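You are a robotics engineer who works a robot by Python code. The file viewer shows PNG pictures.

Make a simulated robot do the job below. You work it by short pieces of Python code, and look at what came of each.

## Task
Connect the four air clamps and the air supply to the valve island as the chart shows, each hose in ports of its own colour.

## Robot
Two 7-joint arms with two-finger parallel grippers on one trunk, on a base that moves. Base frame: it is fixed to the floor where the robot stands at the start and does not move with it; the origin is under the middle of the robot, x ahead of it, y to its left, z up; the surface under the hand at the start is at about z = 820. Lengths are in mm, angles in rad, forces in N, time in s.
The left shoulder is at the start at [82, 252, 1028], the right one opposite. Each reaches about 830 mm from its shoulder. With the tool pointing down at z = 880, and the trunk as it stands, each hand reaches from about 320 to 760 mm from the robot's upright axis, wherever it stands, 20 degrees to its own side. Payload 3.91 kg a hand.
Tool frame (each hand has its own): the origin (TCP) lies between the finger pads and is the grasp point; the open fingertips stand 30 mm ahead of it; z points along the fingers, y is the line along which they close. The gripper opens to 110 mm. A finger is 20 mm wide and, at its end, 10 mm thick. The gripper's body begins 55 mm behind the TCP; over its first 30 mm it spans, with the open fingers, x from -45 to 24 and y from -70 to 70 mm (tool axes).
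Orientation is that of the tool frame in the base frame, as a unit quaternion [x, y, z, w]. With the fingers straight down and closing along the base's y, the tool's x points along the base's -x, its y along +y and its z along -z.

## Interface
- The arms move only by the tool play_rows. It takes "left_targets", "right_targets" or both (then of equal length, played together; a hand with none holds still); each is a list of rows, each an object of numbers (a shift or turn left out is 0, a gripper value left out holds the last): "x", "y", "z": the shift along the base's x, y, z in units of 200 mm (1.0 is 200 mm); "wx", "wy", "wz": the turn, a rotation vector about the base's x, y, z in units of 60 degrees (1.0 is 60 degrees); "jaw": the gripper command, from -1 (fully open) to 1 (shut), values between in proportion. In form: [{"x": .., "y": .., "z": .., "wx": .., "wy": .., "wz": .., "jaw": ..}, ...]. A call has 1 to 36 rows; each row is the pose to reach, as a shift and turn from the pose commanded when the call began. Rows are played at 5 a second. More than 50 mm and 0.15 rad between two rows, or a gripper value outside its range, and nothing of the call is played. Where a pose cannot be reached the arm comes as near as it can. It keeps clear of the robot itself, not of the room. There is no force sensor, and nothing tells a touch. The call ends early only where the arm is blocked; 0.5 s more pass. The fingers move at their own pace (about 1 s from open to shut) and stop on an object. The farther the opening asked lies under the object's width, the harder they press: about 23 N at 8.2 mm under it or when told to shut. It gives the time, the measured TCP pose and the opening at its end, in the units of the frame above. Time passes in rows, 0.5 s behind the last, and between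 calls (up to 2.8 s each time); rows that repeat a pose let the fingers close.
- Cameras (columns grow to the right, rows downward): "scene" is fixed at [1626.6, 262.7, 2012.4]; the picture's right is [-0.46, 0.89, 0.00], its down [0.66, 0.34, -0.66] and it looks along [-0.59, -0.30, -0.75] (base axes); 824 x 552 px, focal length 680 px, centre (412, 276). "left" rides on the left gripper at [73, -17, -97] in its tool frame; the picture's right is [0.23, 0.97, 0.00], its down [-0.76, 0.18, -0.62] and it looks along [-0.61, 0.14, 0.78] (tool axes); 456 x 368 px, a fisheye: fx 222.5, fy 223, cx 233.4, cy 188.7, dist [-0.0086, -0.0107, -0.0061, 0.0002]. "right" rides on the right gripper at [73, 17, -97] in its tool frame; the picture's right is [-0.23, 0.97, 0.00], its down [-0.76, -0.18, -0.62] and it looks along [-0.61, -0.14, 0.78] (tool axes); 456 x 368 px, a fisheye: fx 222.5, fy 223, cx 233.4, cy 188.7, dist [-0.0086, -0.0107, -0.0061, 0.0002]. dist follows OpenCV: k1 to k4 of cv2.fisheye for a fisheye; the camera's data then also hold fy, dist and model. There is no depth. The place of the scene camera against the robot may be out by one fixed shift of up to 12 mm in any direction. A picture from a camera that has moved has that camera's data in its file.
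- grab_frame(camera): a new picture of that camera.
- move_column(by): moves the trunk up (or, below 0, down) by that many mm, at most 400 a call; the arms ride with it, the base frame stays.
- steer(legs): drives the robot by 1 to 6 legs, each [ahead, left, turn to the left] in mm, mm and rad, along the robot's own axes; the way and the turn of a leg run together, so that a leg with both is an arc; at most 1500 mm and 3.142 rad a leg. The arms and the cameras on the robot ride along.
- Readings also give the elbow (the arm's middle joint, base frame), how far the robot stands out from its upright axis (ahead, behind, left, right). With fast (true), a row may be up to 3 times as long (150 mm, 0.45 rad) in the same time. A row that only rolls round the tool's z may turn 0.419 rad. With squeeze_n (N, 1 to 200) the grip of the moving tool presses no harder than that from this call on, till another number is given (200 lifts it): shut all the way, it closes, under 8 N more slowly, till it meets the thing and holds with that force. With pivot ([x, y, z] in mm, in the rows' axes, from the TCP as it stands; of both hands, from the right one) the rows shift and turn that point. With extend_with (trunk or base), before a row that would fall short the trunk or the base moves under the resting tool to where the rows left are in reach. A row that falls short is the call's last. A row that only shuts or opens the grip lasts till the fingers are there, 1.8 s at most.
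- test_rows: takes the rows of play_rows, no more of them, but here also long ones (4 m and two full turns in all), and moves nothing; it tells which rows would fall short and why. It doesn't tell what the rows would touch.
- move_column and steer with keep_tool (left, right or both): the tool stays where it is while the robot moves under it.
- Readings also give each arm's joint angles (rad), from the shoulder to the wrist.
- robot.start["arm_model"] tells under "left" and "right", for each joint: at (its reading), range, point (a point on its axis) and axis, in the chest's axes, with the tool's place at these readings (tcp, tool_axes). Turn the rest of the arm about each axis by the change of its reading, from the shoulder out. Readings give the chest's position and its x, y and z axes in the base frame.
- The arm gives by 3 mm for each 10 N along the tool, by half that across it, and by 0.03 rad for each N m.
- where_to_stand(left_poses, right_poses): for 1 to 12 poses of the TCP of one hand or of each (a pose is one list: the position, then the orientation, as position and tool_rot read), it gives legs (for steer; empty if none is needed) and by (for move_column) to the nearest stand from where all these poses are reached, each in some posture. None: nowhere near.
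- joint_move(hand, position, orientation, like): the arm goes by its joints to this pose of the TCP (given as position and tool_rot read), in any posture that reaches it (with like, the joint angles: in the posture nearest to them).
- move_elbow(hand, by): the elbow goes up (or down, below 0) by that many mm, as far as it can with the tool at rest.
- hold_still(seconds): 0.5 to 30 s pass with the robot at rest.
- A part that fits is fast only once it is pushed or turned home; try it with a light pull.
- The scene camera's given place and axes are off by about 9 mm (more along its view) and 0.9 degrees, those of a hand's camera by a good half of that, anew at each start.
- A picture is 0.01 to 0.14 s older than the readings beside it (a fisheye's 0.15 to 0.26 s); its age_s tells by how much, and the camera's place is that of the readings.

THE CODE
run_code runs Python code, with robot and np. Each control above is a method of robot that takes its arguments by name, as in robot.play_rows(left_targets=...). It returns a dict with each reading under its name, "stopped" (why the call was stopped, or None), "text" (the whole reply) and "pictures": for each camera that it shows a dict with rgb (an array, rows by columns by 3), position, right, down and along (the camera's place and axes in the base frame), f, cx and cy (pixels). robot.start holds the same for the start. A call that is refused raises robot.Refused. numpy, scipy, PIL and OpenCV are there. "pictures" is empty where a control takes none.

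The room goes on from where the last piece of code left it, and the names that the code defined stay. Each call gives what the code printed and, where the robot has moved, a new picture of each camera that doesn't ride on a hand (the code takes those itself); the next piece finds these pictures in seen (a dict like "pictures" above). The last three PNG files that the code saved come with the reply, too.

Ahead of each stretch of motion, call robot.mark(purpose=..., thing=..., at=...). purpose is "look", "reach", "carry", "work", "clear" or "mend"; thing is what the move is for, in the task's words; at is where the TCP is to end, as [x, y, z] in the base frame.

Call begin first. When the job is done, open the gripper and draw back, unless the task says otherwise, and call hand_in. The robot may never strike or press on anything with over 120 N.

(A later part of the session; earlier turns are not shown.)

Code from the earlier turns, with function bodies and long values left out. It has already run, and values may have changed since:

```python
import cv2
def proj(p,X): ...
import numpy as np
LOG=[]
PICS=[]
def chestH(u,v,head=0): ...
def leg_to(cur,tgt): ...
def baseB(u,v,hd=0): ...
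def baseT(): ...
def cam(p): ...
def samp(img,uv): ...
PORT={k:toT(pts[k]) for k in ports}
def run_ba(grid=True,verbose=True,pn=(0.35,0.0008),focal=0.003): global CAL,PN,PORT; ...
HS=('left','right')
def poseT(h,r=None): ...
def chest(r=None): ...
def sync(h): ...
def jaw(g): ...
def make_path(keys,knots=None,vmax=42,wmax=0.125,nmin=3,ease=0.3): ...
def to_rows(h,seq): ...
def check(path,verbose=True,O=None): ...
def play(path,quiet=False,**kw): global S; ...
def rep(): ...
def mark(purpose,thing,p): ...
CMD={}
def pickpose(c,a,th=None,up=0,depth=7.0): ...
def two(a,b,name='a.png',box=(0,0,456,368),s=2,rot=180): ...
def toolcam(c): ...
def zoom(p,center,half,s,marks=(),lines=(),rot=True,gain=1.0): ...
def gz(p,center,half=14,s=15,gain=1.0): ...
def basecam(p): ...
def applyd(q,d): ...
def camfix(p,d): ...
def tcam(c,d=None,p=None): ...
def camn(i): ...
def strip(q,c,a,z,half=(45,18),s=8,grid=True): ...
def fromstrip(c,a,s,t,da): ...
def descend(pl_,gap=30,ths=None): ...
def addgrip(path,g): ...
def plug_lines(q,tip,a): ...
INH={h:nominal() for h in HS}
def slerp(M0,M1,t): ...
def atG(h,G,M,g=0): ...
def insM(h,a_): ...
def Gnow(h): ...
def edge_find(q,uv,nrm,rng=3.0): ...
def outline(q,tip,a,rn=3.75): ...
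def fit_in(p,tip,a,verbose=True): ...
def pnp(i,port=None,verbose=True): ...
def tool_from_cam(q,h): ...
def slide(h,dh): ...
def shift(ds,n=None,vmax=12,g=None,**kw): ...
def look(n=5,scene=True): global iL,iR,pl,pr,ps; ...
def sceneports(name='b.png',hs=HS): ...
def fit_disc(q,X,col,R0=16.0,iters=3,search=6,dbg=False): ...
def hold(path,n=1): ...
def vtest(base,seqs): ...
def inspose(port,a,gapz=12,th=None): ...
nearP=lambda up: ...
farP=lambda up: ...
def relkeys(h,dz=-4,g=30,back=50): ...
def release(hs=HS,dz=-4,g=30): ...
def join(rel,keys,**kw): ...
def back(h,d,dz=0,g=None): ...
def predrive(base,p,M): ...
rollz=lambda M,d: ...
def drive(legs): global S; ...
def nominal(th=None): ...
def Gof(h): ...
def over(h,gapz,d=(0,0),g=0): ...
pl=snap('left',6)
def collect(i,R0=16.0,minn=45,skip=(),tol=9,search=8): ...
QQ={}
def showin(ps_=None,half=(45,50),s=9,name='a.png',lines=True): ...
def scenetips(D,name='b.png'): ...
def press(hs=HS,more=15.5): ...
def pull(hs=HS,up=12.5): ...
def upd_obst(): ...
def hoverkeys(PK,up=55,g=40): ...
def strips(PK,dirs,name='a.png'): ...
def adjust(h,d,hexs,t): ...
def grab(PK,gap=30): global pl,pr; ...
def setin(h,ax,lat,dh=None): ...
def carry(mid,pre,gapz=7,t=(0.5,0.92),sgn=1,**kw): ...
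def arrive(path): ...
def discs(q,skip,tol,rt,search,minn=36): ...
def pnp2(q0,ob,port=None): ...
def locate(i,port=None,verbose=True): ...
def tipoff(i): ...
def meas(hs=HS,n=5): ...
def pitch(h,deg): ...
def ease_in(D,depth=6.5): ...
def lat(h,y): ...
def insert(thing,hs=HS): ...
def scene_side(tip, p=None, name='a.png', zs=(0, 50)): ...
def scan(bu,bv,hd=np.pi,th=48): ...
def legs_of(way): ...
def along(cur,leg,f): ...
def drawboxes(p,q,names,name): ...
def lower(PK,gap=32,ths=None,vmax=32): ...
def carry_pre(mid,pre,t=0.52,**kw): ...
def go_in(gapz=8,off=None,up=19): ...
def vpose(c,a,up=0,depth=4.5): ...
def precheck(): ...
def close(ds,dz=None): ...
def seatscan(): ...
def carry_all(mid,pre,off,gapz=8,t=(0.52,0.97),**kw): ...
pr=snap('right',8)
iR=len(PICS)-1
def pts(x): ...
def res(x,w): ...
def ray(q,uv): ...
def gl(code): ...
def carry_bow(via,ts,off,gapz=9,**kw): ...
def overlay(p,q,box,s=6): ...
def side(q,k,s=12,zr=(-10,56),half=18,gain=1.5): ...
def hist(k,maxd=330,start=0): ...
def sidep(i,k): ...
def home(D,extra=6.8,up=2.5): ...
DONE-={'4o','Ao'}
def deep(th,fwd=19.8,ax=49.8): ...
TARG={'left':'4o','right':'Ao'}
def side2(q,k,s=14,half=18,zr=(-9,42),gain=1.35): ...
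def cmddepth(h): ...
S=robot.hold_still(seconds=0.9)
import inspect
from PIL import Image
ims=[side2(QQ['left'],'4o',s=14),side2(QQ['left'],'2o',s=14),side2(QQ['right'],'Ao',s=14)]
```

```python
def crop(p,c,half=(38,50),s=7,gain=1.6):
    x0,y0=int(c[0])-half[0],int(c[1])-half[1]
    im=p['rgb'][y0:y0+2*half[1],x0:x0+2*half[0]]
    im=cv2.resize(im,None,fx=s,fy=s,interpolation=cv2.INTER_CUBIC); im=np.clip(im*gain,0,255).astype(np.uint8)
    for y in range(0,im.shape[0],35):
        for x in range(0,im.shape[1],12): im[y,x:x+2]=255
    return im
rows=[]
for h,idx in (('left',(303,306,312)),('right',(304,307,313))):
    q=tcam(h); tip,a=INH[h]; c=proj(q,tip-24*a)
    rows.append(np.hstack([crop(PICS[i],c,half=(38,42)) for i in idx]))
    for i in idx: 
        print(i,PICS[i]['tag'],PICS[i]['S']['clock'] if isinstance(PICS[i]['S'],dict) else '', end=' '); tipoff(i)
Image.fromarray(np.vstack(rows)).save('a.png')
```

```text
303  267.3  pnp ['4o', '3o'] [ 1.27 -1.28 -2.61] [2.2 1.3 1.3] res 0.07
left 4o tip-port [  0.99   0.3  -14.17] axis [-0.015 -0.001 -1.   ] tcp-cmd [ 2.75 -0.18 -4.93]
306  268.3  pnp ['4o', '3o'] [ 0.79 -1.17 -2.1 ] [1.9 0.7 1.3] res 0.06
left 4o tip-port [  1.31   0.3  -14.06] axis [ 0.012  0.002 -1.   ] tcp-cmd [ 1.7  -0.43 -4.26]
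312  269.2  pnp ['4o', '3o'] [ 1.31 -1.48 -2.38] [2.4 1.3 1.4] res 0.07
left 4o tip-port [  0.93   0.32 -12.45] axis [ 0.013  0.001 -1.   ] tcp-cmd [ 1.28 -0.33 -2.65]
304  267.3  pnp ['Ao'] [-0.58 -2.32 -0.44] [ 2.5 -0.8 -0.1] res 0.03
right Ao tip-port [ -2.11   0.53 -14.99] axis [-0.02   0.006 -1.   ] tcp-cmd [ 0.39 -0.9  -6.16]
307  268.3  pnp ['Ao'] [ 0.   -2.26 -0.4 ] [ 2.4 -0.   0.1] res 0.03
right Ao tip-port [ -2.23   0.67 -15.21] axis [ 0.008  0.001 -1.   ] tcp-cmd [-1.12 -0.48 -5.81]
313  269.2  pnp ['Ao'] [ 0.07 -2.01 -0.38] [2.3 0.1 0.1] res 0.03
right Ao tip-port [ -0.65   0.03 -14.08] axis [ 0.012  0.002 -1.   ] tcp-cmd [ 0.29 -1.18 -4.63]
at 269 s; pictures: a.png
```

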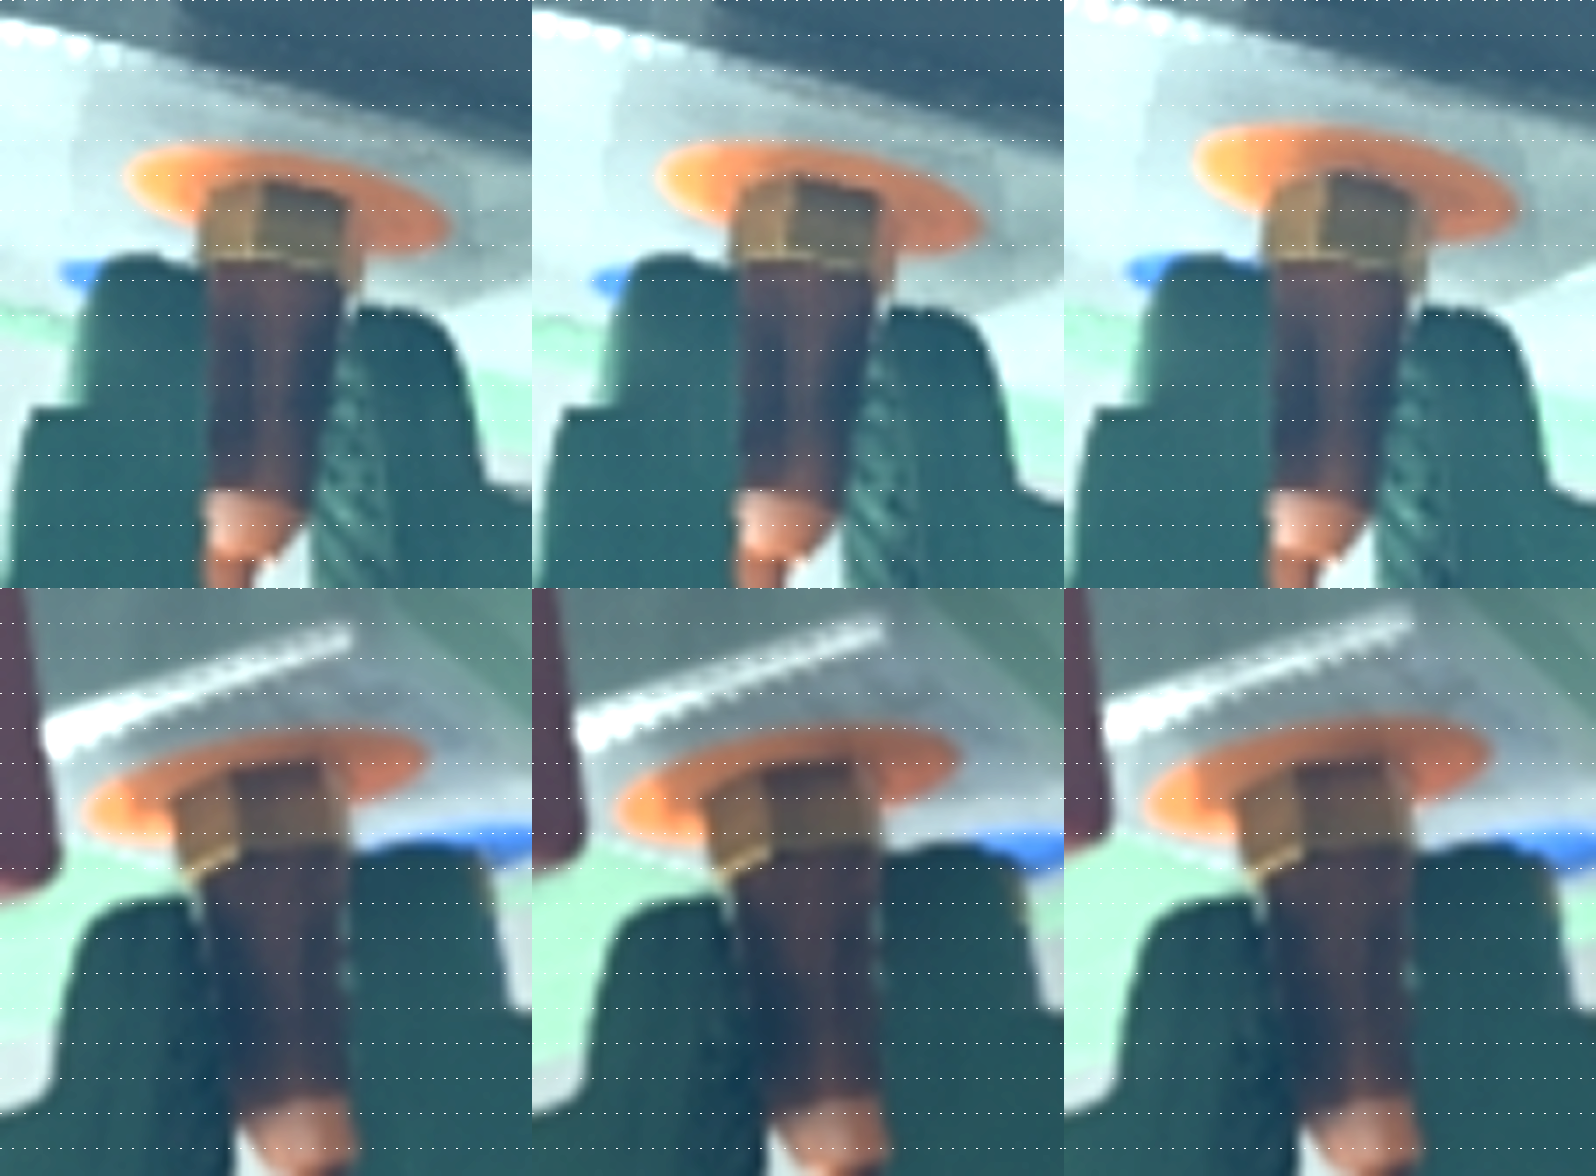

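```python
import io, contextlib
print(type(PICS[312]['S']), type(PICS[312]['r']))
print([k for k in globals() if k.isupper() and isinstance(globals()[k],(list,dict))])
sv=dict(TARG)
for i in range(255,len(PICS)):
    p=PICS[i]
    if p['cam']=='scene': continue
    h=p['cam']; x,M=tool_from_cam(cam(p),h)
    try:
        with contextlib.redirect_stdout(io.StringIO()):
            q=locate(i,TARG[h]); x2,M2=tool_from_cam(q,h)
        d=x2+M2@INH[h][0]-PORT[TARG[h]]
    except Exception as e: x2=x*0; d=x*0
    s=p['S']; print(i,h,'t',s['clock'],'Sz',s[h+'_position'][2],'gap',s[h+'_finger_gap'],'cam',x.round(1),'pnp z %.2f'%x2[2],'tip',d.round(2))
```

```text
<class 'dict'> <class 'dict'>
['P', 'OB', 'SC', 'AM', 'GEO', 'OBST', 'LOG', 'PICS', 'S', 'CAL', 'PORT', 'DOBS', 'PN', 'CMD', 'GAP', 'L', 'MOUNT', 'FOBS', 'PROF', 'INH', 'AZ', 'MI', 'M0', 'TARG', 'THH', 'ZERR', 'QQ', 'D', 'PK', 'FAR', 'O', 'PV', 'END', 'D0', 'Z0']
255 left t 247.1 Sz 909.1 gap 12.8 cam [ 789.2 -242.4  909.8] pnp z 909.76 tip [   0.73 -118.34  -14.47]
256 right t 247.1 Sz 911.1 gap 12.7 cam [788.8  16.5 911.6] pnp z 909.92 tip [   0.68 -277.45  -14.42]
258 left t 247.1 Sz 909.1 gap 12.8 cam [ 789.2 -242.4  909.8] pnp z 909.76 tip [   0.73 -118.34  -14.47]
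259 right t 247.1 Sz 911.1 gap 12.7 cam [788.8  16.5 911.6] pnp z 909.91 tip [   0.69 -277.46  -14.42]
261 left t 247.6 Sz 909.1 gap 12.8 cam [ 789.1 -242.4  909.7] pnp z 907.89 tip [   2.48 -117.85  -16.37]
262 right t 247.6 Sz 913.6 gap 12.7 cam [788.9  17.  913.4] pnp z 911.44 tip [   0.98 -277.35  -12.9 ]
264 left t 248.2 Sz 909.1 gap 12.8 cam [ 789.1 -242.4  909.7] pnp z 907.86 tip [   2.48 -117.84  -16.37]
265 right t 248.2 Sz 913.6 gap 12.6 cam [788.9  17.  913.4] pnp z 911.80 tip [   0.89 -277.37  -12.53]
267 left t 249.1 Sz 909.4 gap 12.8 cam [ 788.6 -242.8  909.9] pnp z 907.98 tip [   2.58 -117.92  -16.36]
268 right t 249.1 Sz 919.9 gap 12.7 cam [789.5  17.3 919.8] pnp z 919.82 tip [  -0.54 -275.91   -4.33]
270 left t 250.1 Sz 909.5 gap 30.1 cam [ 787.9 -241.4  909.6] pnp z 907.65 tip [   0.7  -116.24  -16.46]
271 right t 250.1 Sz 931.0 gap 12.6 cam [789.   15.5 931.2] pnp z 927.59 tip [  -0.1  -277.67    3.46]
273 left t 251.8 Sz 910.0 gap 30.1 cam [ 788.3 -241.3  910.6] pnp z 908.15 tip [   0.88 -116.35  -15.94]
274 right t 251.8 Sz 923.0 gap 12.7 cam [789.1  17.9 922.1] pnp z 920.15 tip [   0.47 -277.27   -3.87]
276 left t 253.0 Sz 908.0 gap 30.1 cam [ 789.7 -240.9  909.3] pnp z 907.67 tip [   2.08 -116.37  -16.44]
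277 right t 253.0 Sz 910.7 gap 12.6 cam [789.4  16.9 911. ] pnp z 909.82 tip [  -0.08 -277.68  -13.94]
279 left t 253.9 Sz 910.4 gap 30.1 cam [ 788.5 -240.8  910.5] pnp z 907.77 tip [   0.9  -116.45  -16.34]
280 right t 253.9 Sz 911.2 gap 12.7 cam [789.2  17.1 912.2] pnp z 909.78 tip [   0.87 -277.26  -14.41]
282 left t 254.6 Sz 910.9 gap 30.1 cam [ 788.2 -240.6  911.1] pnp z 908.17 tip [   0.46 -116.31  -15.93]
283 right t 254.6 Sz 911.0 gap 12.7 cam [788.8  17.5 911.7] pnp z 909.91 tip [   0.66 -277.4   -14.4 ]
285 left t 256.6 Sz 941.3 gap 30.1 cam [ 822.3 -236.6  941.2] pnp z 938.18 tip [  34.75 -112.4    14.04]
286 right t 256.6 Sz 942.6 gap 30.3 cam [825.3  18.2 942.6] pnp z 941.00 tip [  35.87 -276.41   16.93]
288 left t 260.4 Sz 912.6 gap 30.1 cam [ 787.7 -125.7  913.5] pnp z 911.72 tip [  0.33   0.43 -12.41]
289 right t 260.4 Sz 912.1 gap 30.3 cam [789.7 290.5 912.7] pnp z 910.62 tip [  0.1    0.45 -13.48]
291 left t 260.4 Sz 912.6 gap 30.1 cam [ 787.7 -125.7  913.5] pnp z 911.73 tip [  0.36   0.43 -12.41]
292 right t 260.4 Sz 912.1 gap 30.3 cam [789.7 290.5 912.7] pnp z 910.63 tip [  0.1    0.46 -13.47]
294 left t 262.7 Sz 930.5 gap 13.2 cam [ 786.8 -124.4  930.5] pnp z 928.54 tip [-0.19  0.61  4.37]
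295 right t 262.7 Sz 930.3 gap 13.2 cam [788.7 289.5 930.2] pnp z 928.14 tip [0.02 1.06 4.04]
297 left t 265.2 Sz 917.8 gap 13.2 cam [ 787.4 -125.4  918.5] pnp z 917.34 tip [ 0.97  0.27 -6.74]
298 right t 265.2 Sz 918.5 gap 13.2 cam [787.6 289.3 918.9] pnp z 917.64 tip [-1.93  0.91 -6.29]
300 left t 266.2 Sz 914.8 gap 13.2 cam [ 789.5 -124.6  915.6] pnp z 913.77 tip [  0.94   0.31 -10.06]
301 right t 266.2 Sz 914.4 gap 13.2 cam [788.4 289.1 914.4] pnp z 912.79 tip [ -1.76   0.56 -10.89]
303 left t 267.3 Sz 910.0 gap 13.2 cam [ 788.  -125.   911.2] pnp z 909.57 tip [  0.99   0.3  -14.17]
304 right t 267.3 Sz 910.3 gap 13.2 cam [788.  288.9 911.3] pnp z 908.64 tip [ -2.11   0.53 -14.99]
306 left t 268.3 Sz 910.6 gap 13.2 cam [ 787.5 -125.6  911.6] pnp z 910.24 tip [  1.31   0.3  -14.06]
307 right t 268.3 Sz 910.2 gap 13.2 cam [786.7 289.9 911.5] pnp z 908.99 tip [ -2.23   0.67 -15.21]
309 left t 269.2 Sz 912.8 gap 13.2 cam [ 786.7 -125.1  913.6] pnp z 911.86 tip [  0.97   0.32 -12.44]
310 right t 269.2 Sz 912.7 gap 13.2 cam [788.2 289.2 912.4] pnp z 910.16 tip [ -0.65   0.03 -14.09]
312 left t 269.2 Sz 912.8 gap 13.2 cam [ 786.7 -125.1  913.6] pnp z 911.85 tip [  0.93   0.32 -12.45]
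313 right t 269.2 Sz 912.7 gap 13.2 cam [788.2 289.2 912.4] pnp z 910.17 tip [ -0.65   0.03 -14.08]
at 269 s; pictures: none, as the robot has not moved
```

```python
print(type(LOG),len(LOG)); e=LOG[-1]; print(type(e), (list(e.keys()) if isinstance(e,dict) else [type(x) for x in e]))
import dis
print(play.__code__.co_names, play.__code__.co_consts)
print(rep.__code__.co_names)
```

```text
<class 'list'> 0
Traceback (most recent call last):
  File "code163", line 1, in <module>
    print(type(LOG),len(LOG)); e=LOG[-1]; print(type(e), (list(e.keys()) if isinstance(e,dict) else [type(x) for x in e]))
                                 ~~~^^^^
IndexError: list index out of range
at 269 s; pictures: none, as the robot has not moved
```

```python
svD=set(DONE); DONE.discard('1o'); DONE.discard('Co')
rows=[]
for h,k,idx in (('left','Co',[246,249,252,255,261,264,267,270,273,282,285]),('right','1o',[247,250,253,256,262,265,277,280,283,286])):
    ims=[]
    for i in idx:
        p=PICS[i]
        if p['cam']!=h: print('skip',i,p['cam']); continue
        with contextlib.redirect_stdout(io.StringIO()):
            q=locate(i,k)
        s=p['S']; x,M=tool_from_cam(cam(p),h); print(i,h,s['clock'],s[h+'_position'][2],s[h+'_finger_gap'],x.round(1),(M@np.array([0.743,0,0.669])).round(3))
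        im=side2(q,k,s=9,half=10); cv2.putText(im,'%.1f'%s['clock'],(60,22),0,0.6,(255,255,0),2); ims.append(im)
    im=np.hstack(ims); rows.append(np.pad(im,((0,0),(0,1980-im.shape[1]),(0,0))))
Image.fromarray(np.vstack(rows)).save('a.png'); DONE|=svD
```

```text
246 left 243.0 930.9 12.7 [ 789.5 -242.5  932. ] [-0.001 -0.003 -1.   ]
249 left 244.8 918.5 12.7 [ 789.7 -242.6  918.5] [ 0.    -0.002 -1.   ]
252 left 246.2 904.6 12.8 [ 793.6 -240.9  905.1] [-0.004 -0.002 -1.   ]
255 left 247.1 909.1 12.8 [ 789.2 -242.4  909.8] [ 0.009 -0.    -1.   ]
261 left 247.6 909.1 12.8 [ 789.1 -242.4  909.7] [ 0.009 -0.    -1.   ]
264 left 248.2 909.1 12.8 [ 789.1 -242.4  909.7] [ 0.008 -0.001 -1.   ]
267 left 249.1 909.4 12.8 [ 788.6 -242.8  909.9] [ 0.012  0.001 -1.   ]
270 left 250.1 909.5 30.1 [ 787.9 -241.4  909.6] [ 0.001 -0.    -1.   ]
273 left 251.8 910.0 30.1 [ 788.3 -241.3  910.6] [-0.    -0.001 -1.   ]
282 left 254.6 910.9 30.1 [ 788.2 -240.6  911.1] [ 0.001 -0.    -1.   ]
285 left 256.6 941.3 30.1 [ 822.3 -236.6  941.2] [ 0.     0.002 -1.   ]
247 right 243.0 931.4 12.6 [789.1  16.8 931.6] [ 0.002 -0.001 -1.   ]
250 right 244.8 918.9 12.7 [788.2  17.5 919. ] [-0.001  0.002 -1.   ]
253 right 246.2 910.6 12.7 [790.4  17.1 910.8] [-0.021  0.005 -1.   ]
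256 right 247.1 911.1 12.7 [788.8  16.5 911.6] [ 0.013  0.004 -1.   ]
262 right 247.6 913.6 12.7 [788.9  17.  913.4] [ 0.013  0.004 -1.   ]
265 right 248.2 913.6 12.6 [788.9  17.  913.4] [ 0.013  0.004 -1.   ]
277 right 253.0 910.7 12.6 [789.4  16.9 911. ] [-0.016  0.    -1.   ]
280 right 253.9 911.2 12.7 [789.2  17.1 912.2] [ 0.004  0.001 -1.   ]
283 right 254.6 911.0 12.7 [788.8  17.5 911.7] [ 0.012 -0.001 -1.   ]
286 right 256.6 942.6 30.3 [825.3  18.2 942.6] [-0.002 -0.001 -1.   ]
at 269 s; pictures: a.png
```

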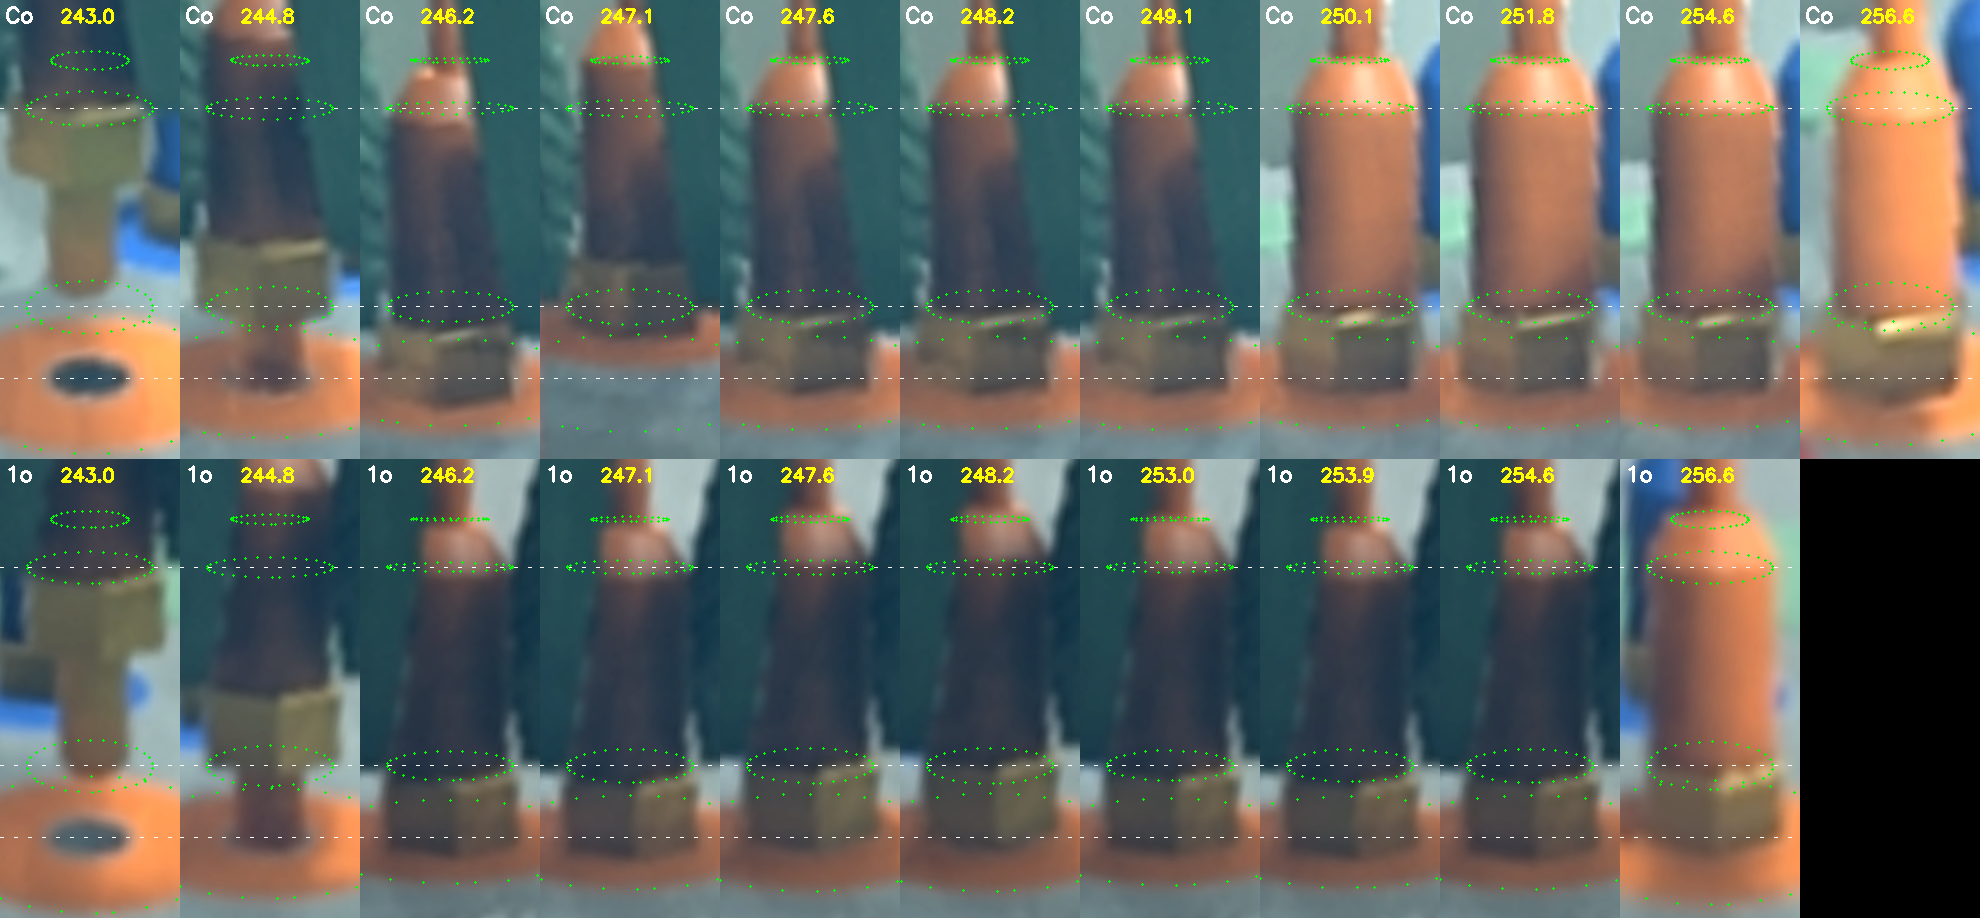

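```python
def probe(hs=HS,n=4):
    look(n,scene=False); out={}
    for h,i in (('left',iL),('right',iR)):
        if h not in hs: continue
        with contextlib.redirect_stdout(io.StringIO()): q=locate(i,TARG[h])
        x,M=tool_from_cam(q,h); d=x+M@INH[h][0]-PORT[TARG[h]]; QQ[h]=q; out[h]=d
        xs,Ms=poseT(h); xc,Mc=tool_from_cam(cam(PICS[i]),h)
        print(h,TARG[h],'t',S['clock'],'cmd z %.1f'%CMD[h][0][2],'read',(xs-CMD[h][0]).round(1),'cam',(xc-CMD[h][0]).round(1),'pnp',(x-CMD[h][0]).round(1),'tip',d.round(2),'tilt',(Ms@INH[h][1])[:2].round(3),(Mc@INH[h][1])[:2].round(3),'gap',S[h+'_finger_gap'])
    return out
mark('mend','orange hose plugs at valve 4 and clamp A',CMD['right'][0]+[0,0,3])
path=shift({h:[0,0,3] for h in HS},n=3,vmax=6,ease=0.2); play(hold(path,3),quiet=True); D=probe()
Image.fromarray(np.hstack([side2(QQ['left'],'4o',s=12),side2(QQ['right'],'Ao',s=12)])).save('a.png')
```

```text
["left joints allow a turn about the tool's z of: [5.236, -2.443]", "right joints allow a turn about the tool's z of: [3.316, -4.887]"]
left 4o t 271.0 cmd z 917.5 read [-0.8 -0.5  0. ] cam [-0.2 -0.2  0.7] pnp [ 1.7 -0.4 -0.6] tip [ 0.65  0.27 -7.11] tilt [-0.002  0.002] [-0.003  0.001] gap 13.2
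right Ao t 271.0 cmd z 917.8 read [0.9 0.2 1.9] cam [0.4 0.2 1.6] pnp [ 0.4 -0.8 -0. ] tip [-1.02  0.39 -6.29] tilt [0.    0.002] [-0.     0.003] gap 13.2
at 271 s; pictures: scene, a.png
```

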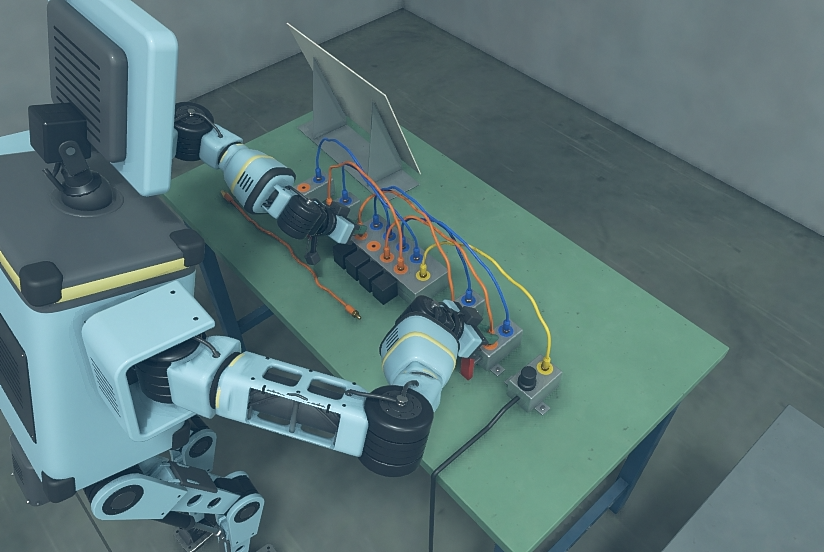

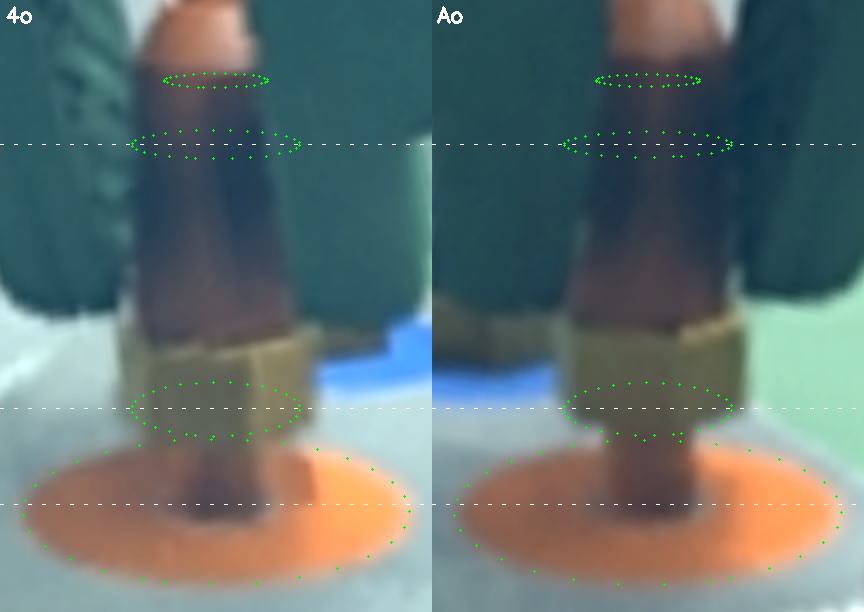

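```python
mark('mend','orange hose plugs at valve 4 and clamp A',CMD['right'][0])
up={'left':10.8,'right':10.6}
p1=shift({h:[0,0,up[h]] for h in HS},n=3,vmax=6,ease=0.3)
p2=join(p1,{h:[(CMD[h][0]+[0,0,-0.5],CMD[h][1],0)] for h in HS},vmax=4,nmin=4,ease=0.2)
for a,b in zip(p2['left'],p2['right']): print((a[0]-CMD['left'][0]).round(1),(b[0]-CMD['right'][0]).round(1),a[2],b[2])
p2={h:p2[h][:len(p1[h])]+[p1[h][-1]]+p2[h][len(p1[h]):] for h in HS}
play(hold(p2),quiet=True); D=probe(); showin()
```

```text
[0.  0.  3.2] [0.  0.  3.1] 0.0 0.0
[0.  0.  7.6] [0.  0.  7.5] 0.0 0.0
[ 0.   0.  10.8] [ 0.   0.  10.6] 0.0 0.0
[0.  0.  8.3] [0.  0.  8.2] 0.0 0.0
[0.  0.  5.1] [0. 0. 5.] 0.0 0.0
[0. 0. 2.] [0.  0.  1.9] 0.0 0.0
[ 0.   0.  -0.5] [ 0.   0.  -0.5] 0.0 0.0
["left joints allow a turn about the tool's z of: [5.236, -2.443]", "right joints allow a turn about the tool's z of: [3.316, -4.887]"]
left 4o t 273.1 cmd z 917.0 read [-0.1 -0.  -0.3] cam [ 0.8 -0.4 -0. ] pnp [ 2.  -0.4 -0.2] tip [ 0.79  0.23 -7.16] tilt [-0.005  0.002] [-0.004  0.002] gap 13.2
right Ao t 273.1 cmd z 917.3 read [ 0.5 -0.4  0.1] cam [-0.3 -0.4  0.9] pnp [-0.3 -0.6  0.6] tip [-2.12  0.65 -6.06] tilt [-0.006  0.003] [-0.006  0.003] gap 13.2
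at 273 s; pictures: scene, a.png
```

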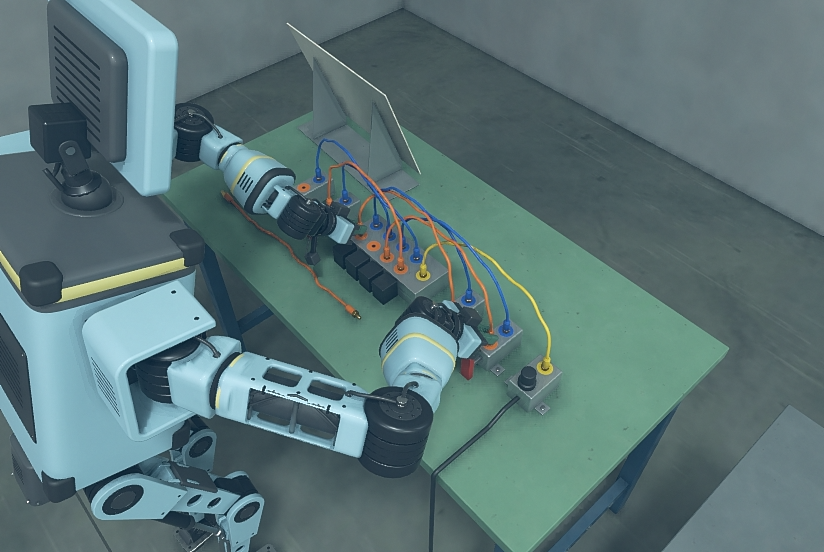

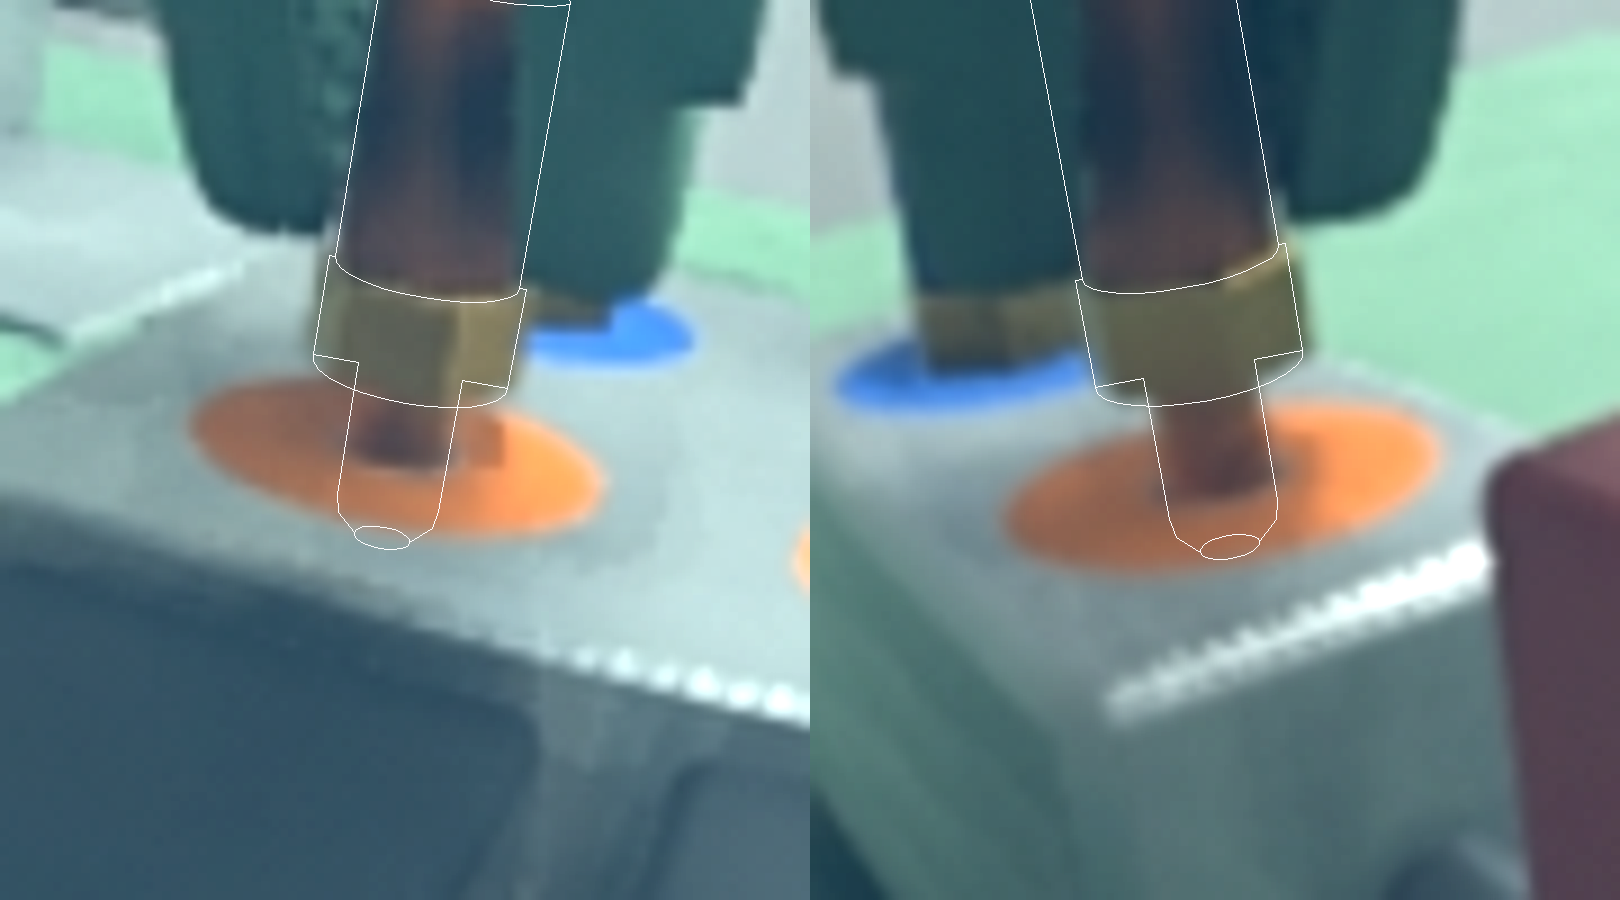

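```python
from scipy.spatial.transform import Rotation as Rot
def loaded(h,base,dz,spring,k=0.7):
    # command that puts an axial load of `spring` mm on the plug, cancelling the arm's sideways give and tilt
    p,M=base; e=M[:,2].copy(); e[2]=0; e/=np.linalg.norm(e); F=spring/0.22
    R=Rot.from_rotvec(-5.9e-4*F*k*np.cross(e,[0,0,1.])).as_matrix()
    return (p+[0,0,dz]+0.0746*F*k*e,R@M,0)
BASE={}; 
def press(seat,spring=13,dwell=3):
    # seat: how far each hand has to go down to the unloaded seat
    path={}
    for h,s in seat.items():
        BASE[h]=(CMD[h][0]-[0,0,s],CMD[h][1]); rows=[]
        for f in (0.22,0.5,0.78,1.0):
            dz=s-f*(s+spring); sp=np.clip((4-dz)/(4+spring),0,1)*spring; rows.append(loaded(h,BASE[h],dz,sp))
        path[h]=rows
    return hold(path,dwell)
path=press({'left':6.95,'right':9.0})
for a,b in zip(path['left'],path['right']): print((a[0]-CMD['left'][0]).round(1),(b[0]-CMD['right'][0]).round(1),(a[1]@INH['left'][1]).round(3))
mark('work','orange hose plugs at valve 4 and clamp A',BASE['right'][0])
play(path,quiet=True); D=probe(); showin()
Image.fromarray(np.hstack([side2(QQ['left'],'4o',s=14),side2(QQ['left'],'2o',s=14),side2(QQ['right'],'Ao',s=14)])).save('b.png')
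```

```text
[-0.3 -0.  -4.4] [ 0.   0.  -4.8] [ 0.002  0.    -1.   ]
[ -1.3  -0.1 -10. ] [ -1.1   0.3 -11. ] [ 0.01   0.001 -1.   ]
[ -2.3  -0.2 -15.6] [ -2.1   0.5 -17.2] [ 0.018  0.002 -1.   ]
[ -3.1  -0.3 -20. ] [ -3.    0.7 -22. ] [ 0.024  0.002 -1.   ]
[ -3.1  -0.3 -20. ] [ -3.    0.7 -22. ] [ 0.024  0.002 -1.   ]
[ -3.1  -0.3 -20. ] [ -3.    0.7 -22. ] [ 0.024  0.002 -1.   ]
[ -3.1  -0.3 -20. ] [ -3.    0.7 -22. ] [ 0.024  0.002 -1.   ]
["left joints allow a turn about the tool's z of: [5.236, -2.269]", "right joints allow a turn about the tool's z of: [3.316, -4.887]"]
left 4o t 274.5 cmd z 897.0 read [ 2.2  1.4 14.4] cam [ 2.8  1.2 14.1] pnp [ 5.5 -0.1 12.7] tip [  1.13   0.45 -14.21] tilt [-0.008  0.006] [-0.008  0.006] gap 13.2
right Ao t 274.5 cmd z 895.3 read [ 1.7 -1.  15.3] cam [ 1.8 -0.6 14.8] pnp [ 1.9 -1.3 13.1] tip [ -2.9    0.76 -15.54] tilt [-0.009  0.003] [-0.008  0.003] gap 13.2
at 275 s; pictures: scene, a.png, b.png
```

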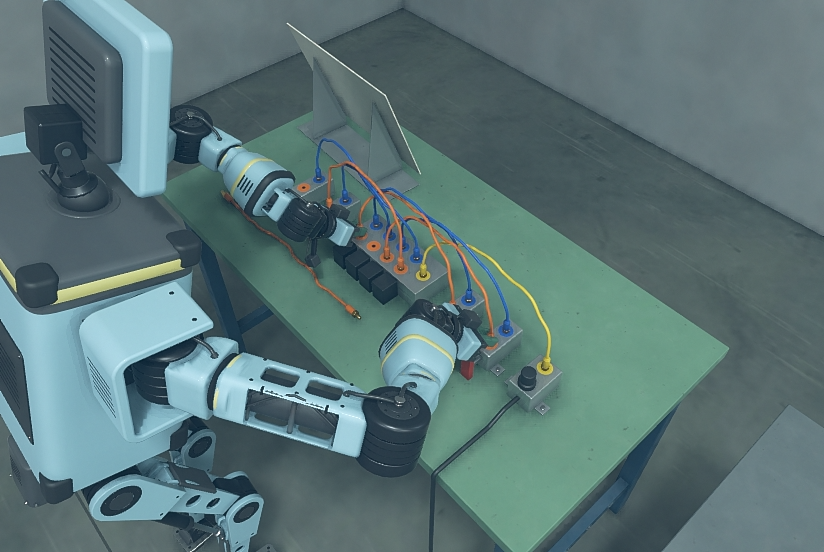

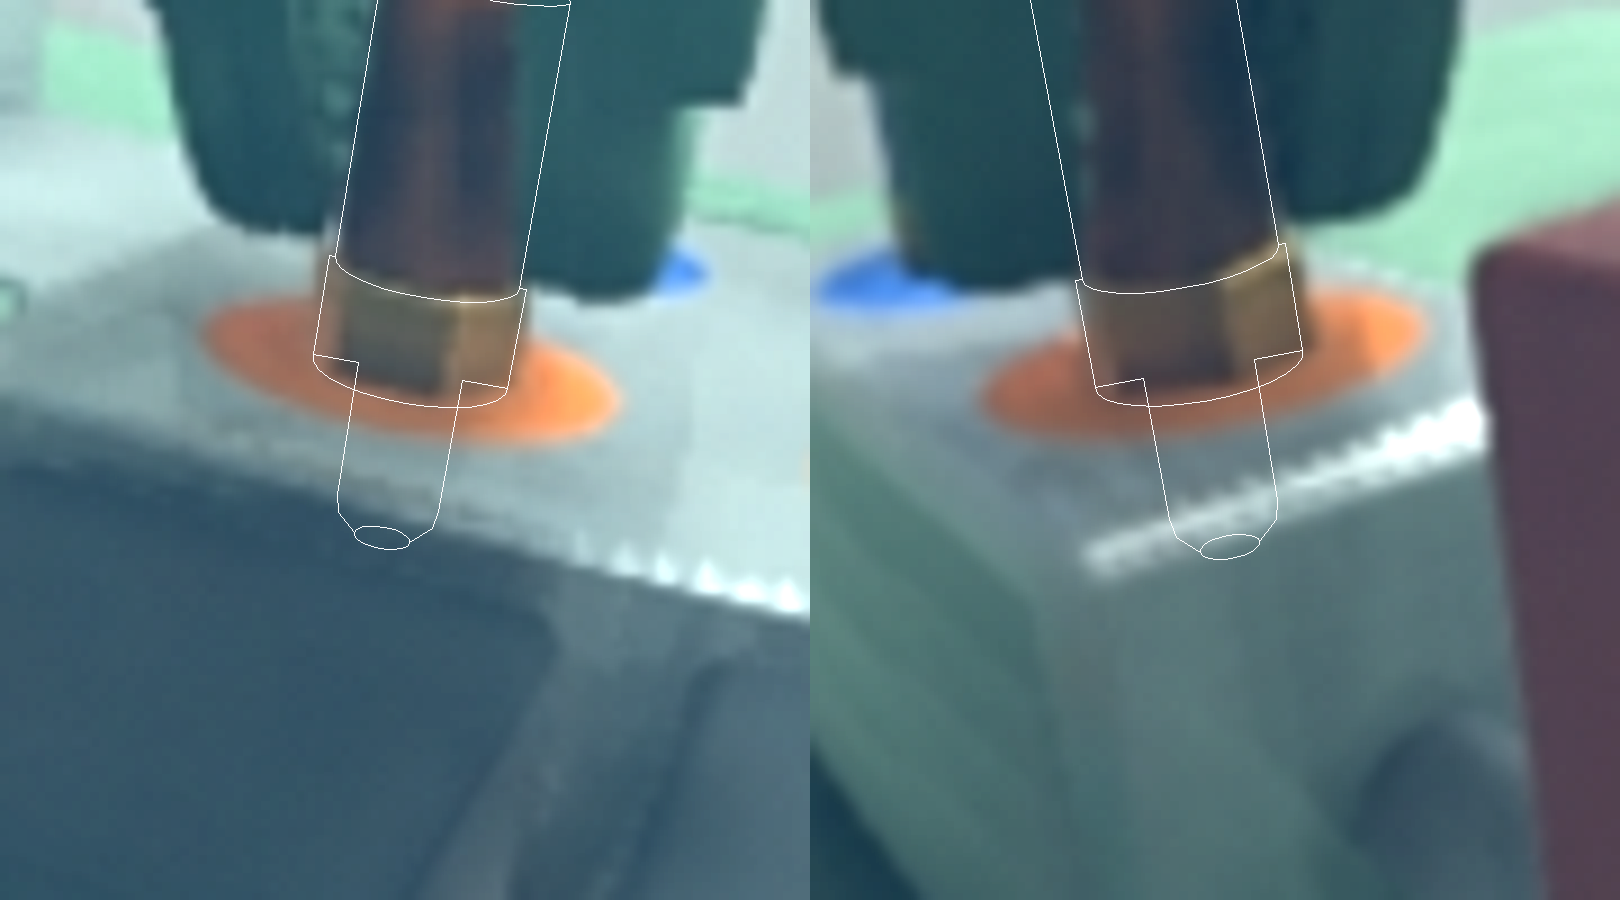

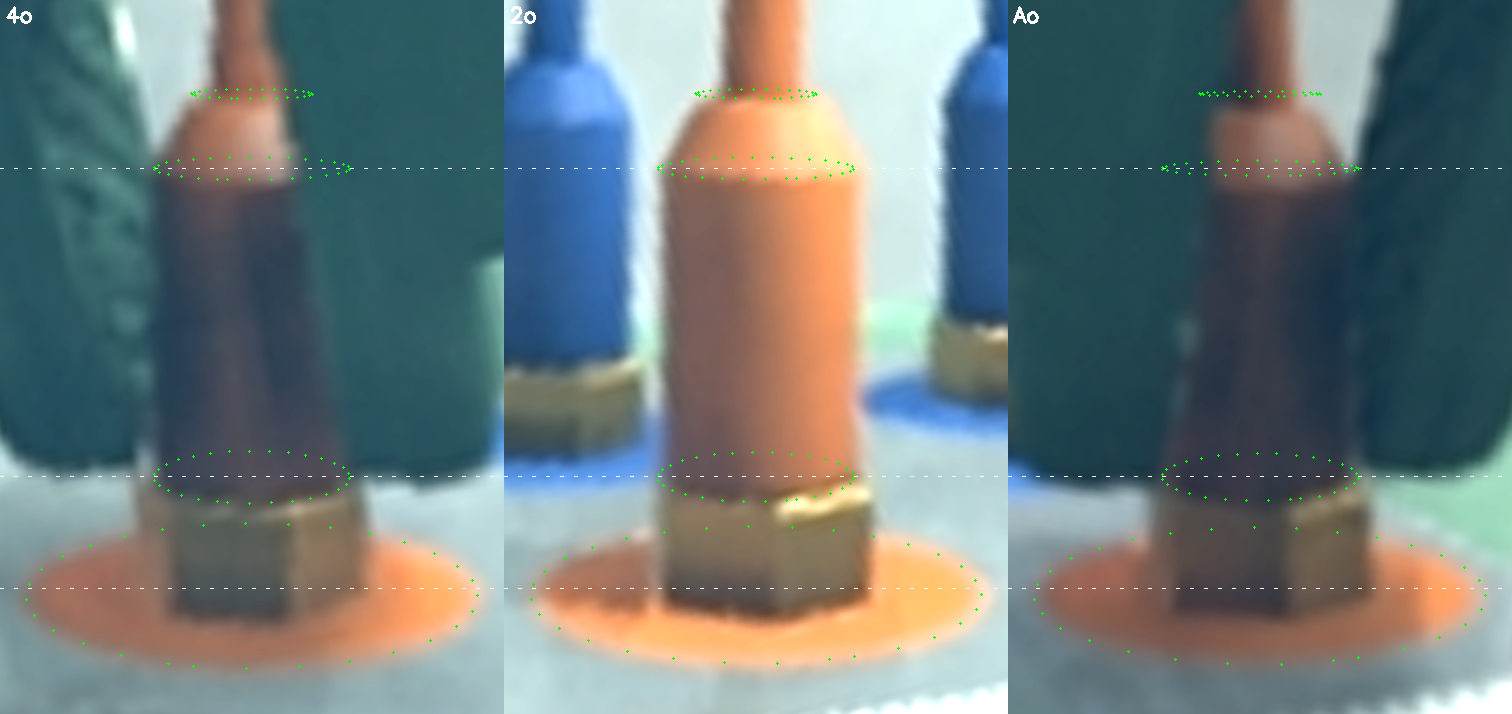

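```python
print(S['stopped']); print(S['text'][:1500])
```

```text
None
clock: 274.5
left_position: [693.6, -392.6, 911.4]
left_tool_rot: [0.904, -0.123, -0.406, -0.059]
left_finger_gap: 13.2
left_joint angles: [1.707, 0.239, -1.829, 1.614, 0.485, -1.335, 1.761]
left_elbow: [794.7, -721.7, 1130.9]
right_position: [838.5, -5.2, 910.6]
right_tool_rot: [0.87, -0.274, -0.392, -0.124]
right_finger_gap: 13.2
right_joint angles: [1.695, 1.077, -1.817, 1.817, 0.417, -0.929, 1.538]
right_elbow: [1220.4, 8.0, 1157.2]
left joints allow a turn about the tool's z of: [5.236, -2.269]
right joints allow a turn about the tool's z of: [3.316, -4.887]
trunk travel left (down, up): [-459.0, 55.0]
robot x, y, heading: [1236.4, -566.3, 2.784]
stands out: [604.0, 280.0, 370.0, 603.0]
chest position: [1222.5, -561.2, 1209.4]
chest axes: [[-0.8856, 0.3323, -0.3245], [-0.351, -0.9364, -0.001], [-0.3042, 0.1131, 0.9459]]
at 275 s; pictures: none, as the robot has not moved
```

```python
def pullrows(up,spring=13,dwell=3):
    path={}
    for h,u in up.items():
        path[h]=[loaded(h,BASE[h],dz,-dz) for dz in (-spring*0.55,-spring*0.12,u*0.5,u)]
    return hold(path,dwell)
mark('work','orange hose plugs at valve 4 and clamp A',BASE['right'][0]+[0,0,2])
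play(pullrows({'left':4.4,'right':2.0},dwell=4),quiet=True); D=probe()
Image.fromarray(np.hstack([side2(QQ['left'],'4o',s=14),side2(QQ['left'],'2o',s=14),side2(QQ['right'],'Ao',s=14)])).save('b.png')
```

```text
["left joints allow a turn about the tool's z of: [5.236, -2.443]", "right joints allow a turn about the tool's z of: [3.316, -4.887]"]
left 4o t 276.2 cmd z 914.4 read [-1.3  0.6 -2.6] cam [-1.8  0.2 -2.1] pnp [ 0.7 -0.4 -4.2] tip [  1.08   0.39 -13.95] tilt [0.004 0.002] [0.004 0.003] gap 13.2
right Ao t 276.2 cmd z 910.3 read [-1.8 -0.2  0.4] cam [-1.7  0.2 -0.1] pnp [-1.6 -0.5 -1.9] tip [ -2.86   0.76 -15.54] tilt [-0.006  0.005] [-0.006  0.004] gap 13.2
at 276 s; pictures: scene, b.png
```

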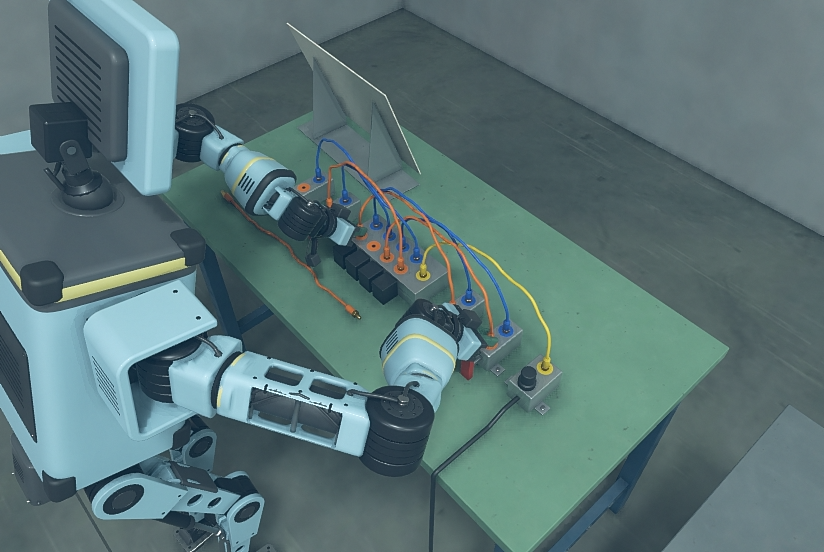

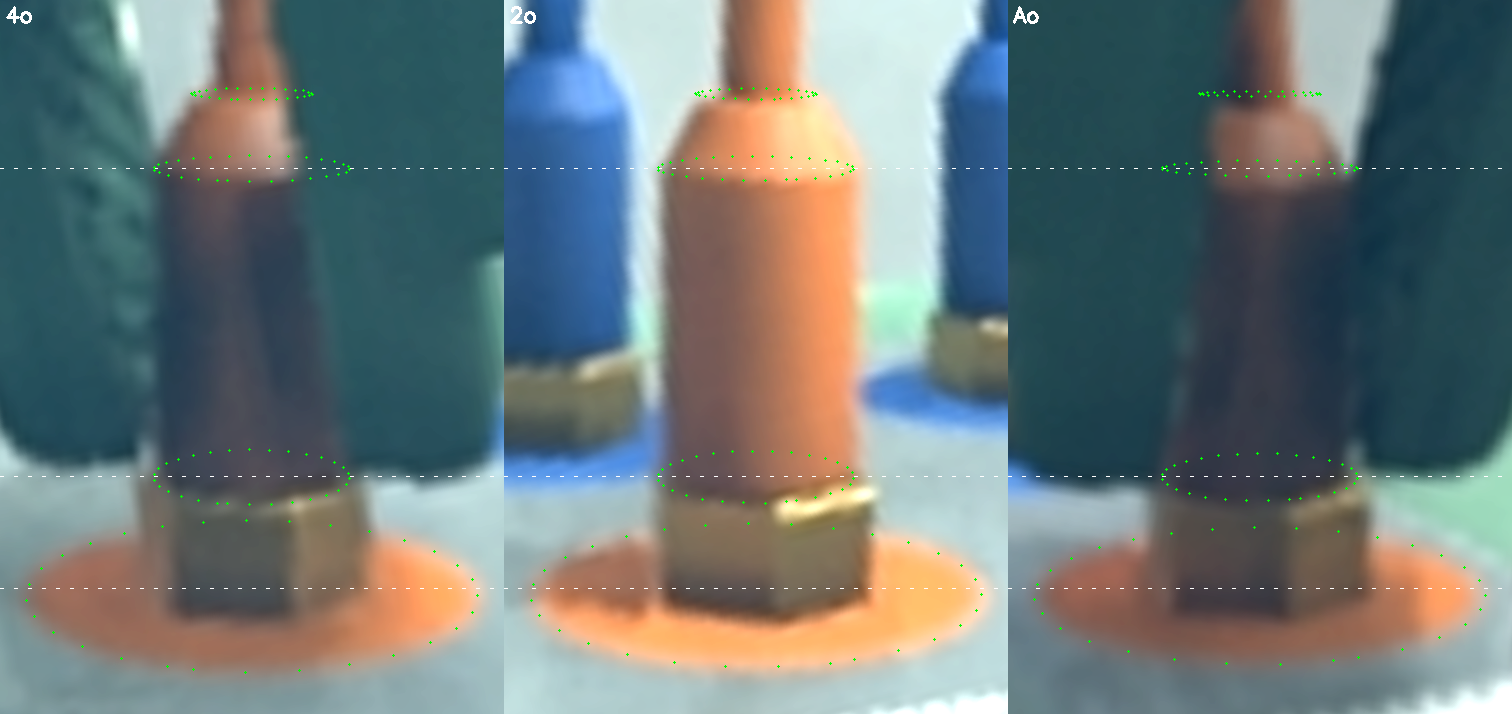

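```python
S=robot.hold_still(seconds=0.9); D=probe()
Image.fromarray(np.hstack([side2(QQ['left'],'4o',s=14),side2(QQ['left'],'2o',s=14),side2(QQ['right'],'Ao',s=14)])).save('b.png'); print(S['text'][-420:])
```

```text
left 4o t 277.2 cmd z 914.4 read [-1.3  0.6 -2.5] cam [-1.8  0.2 -2. ] pnp [ 0.7 -0.5 -4. ] tip [  0.97   0.37 -13.69] tilt [0.002 0.004] [0.002 0.003] gap 13.2
right Ao t 277.2 cmd z 910.3 read [-1.8 -0.2  0.4] cam [-1.7  0.2 -0.1] pnp [-1.6 -0.5 -1.9] tip [ -2.86   0.76 -15.54] tilt [-0.006  0.005] [-0.006  0.005] gap 13.2
-0.272, -0.391, -0.124]
right_finger_gap: 13.2
right_joint angles: [1.703, 1.086, -1.833, 1.84, 0.407, -0.939, 1.552]
right_elbow: [1220.1, 11.5, 1159.5]
trunk travel left (down, up): [-459.0, 55.0]
robot x, y, heading: [1236.4, -566.3, 2.784]
stands out: [604.0, 280.0, 370.0, 606.0]
chest position: [1217.7, -557.7, 1210.5]
chest axes: [[-0.8851, 0.3316, -0.3265], [-0.351, -0.9364, 0.0004], [-0.3056, 0.1149, 0.9452]]
at 277 s; pictures: scene, b.png
```

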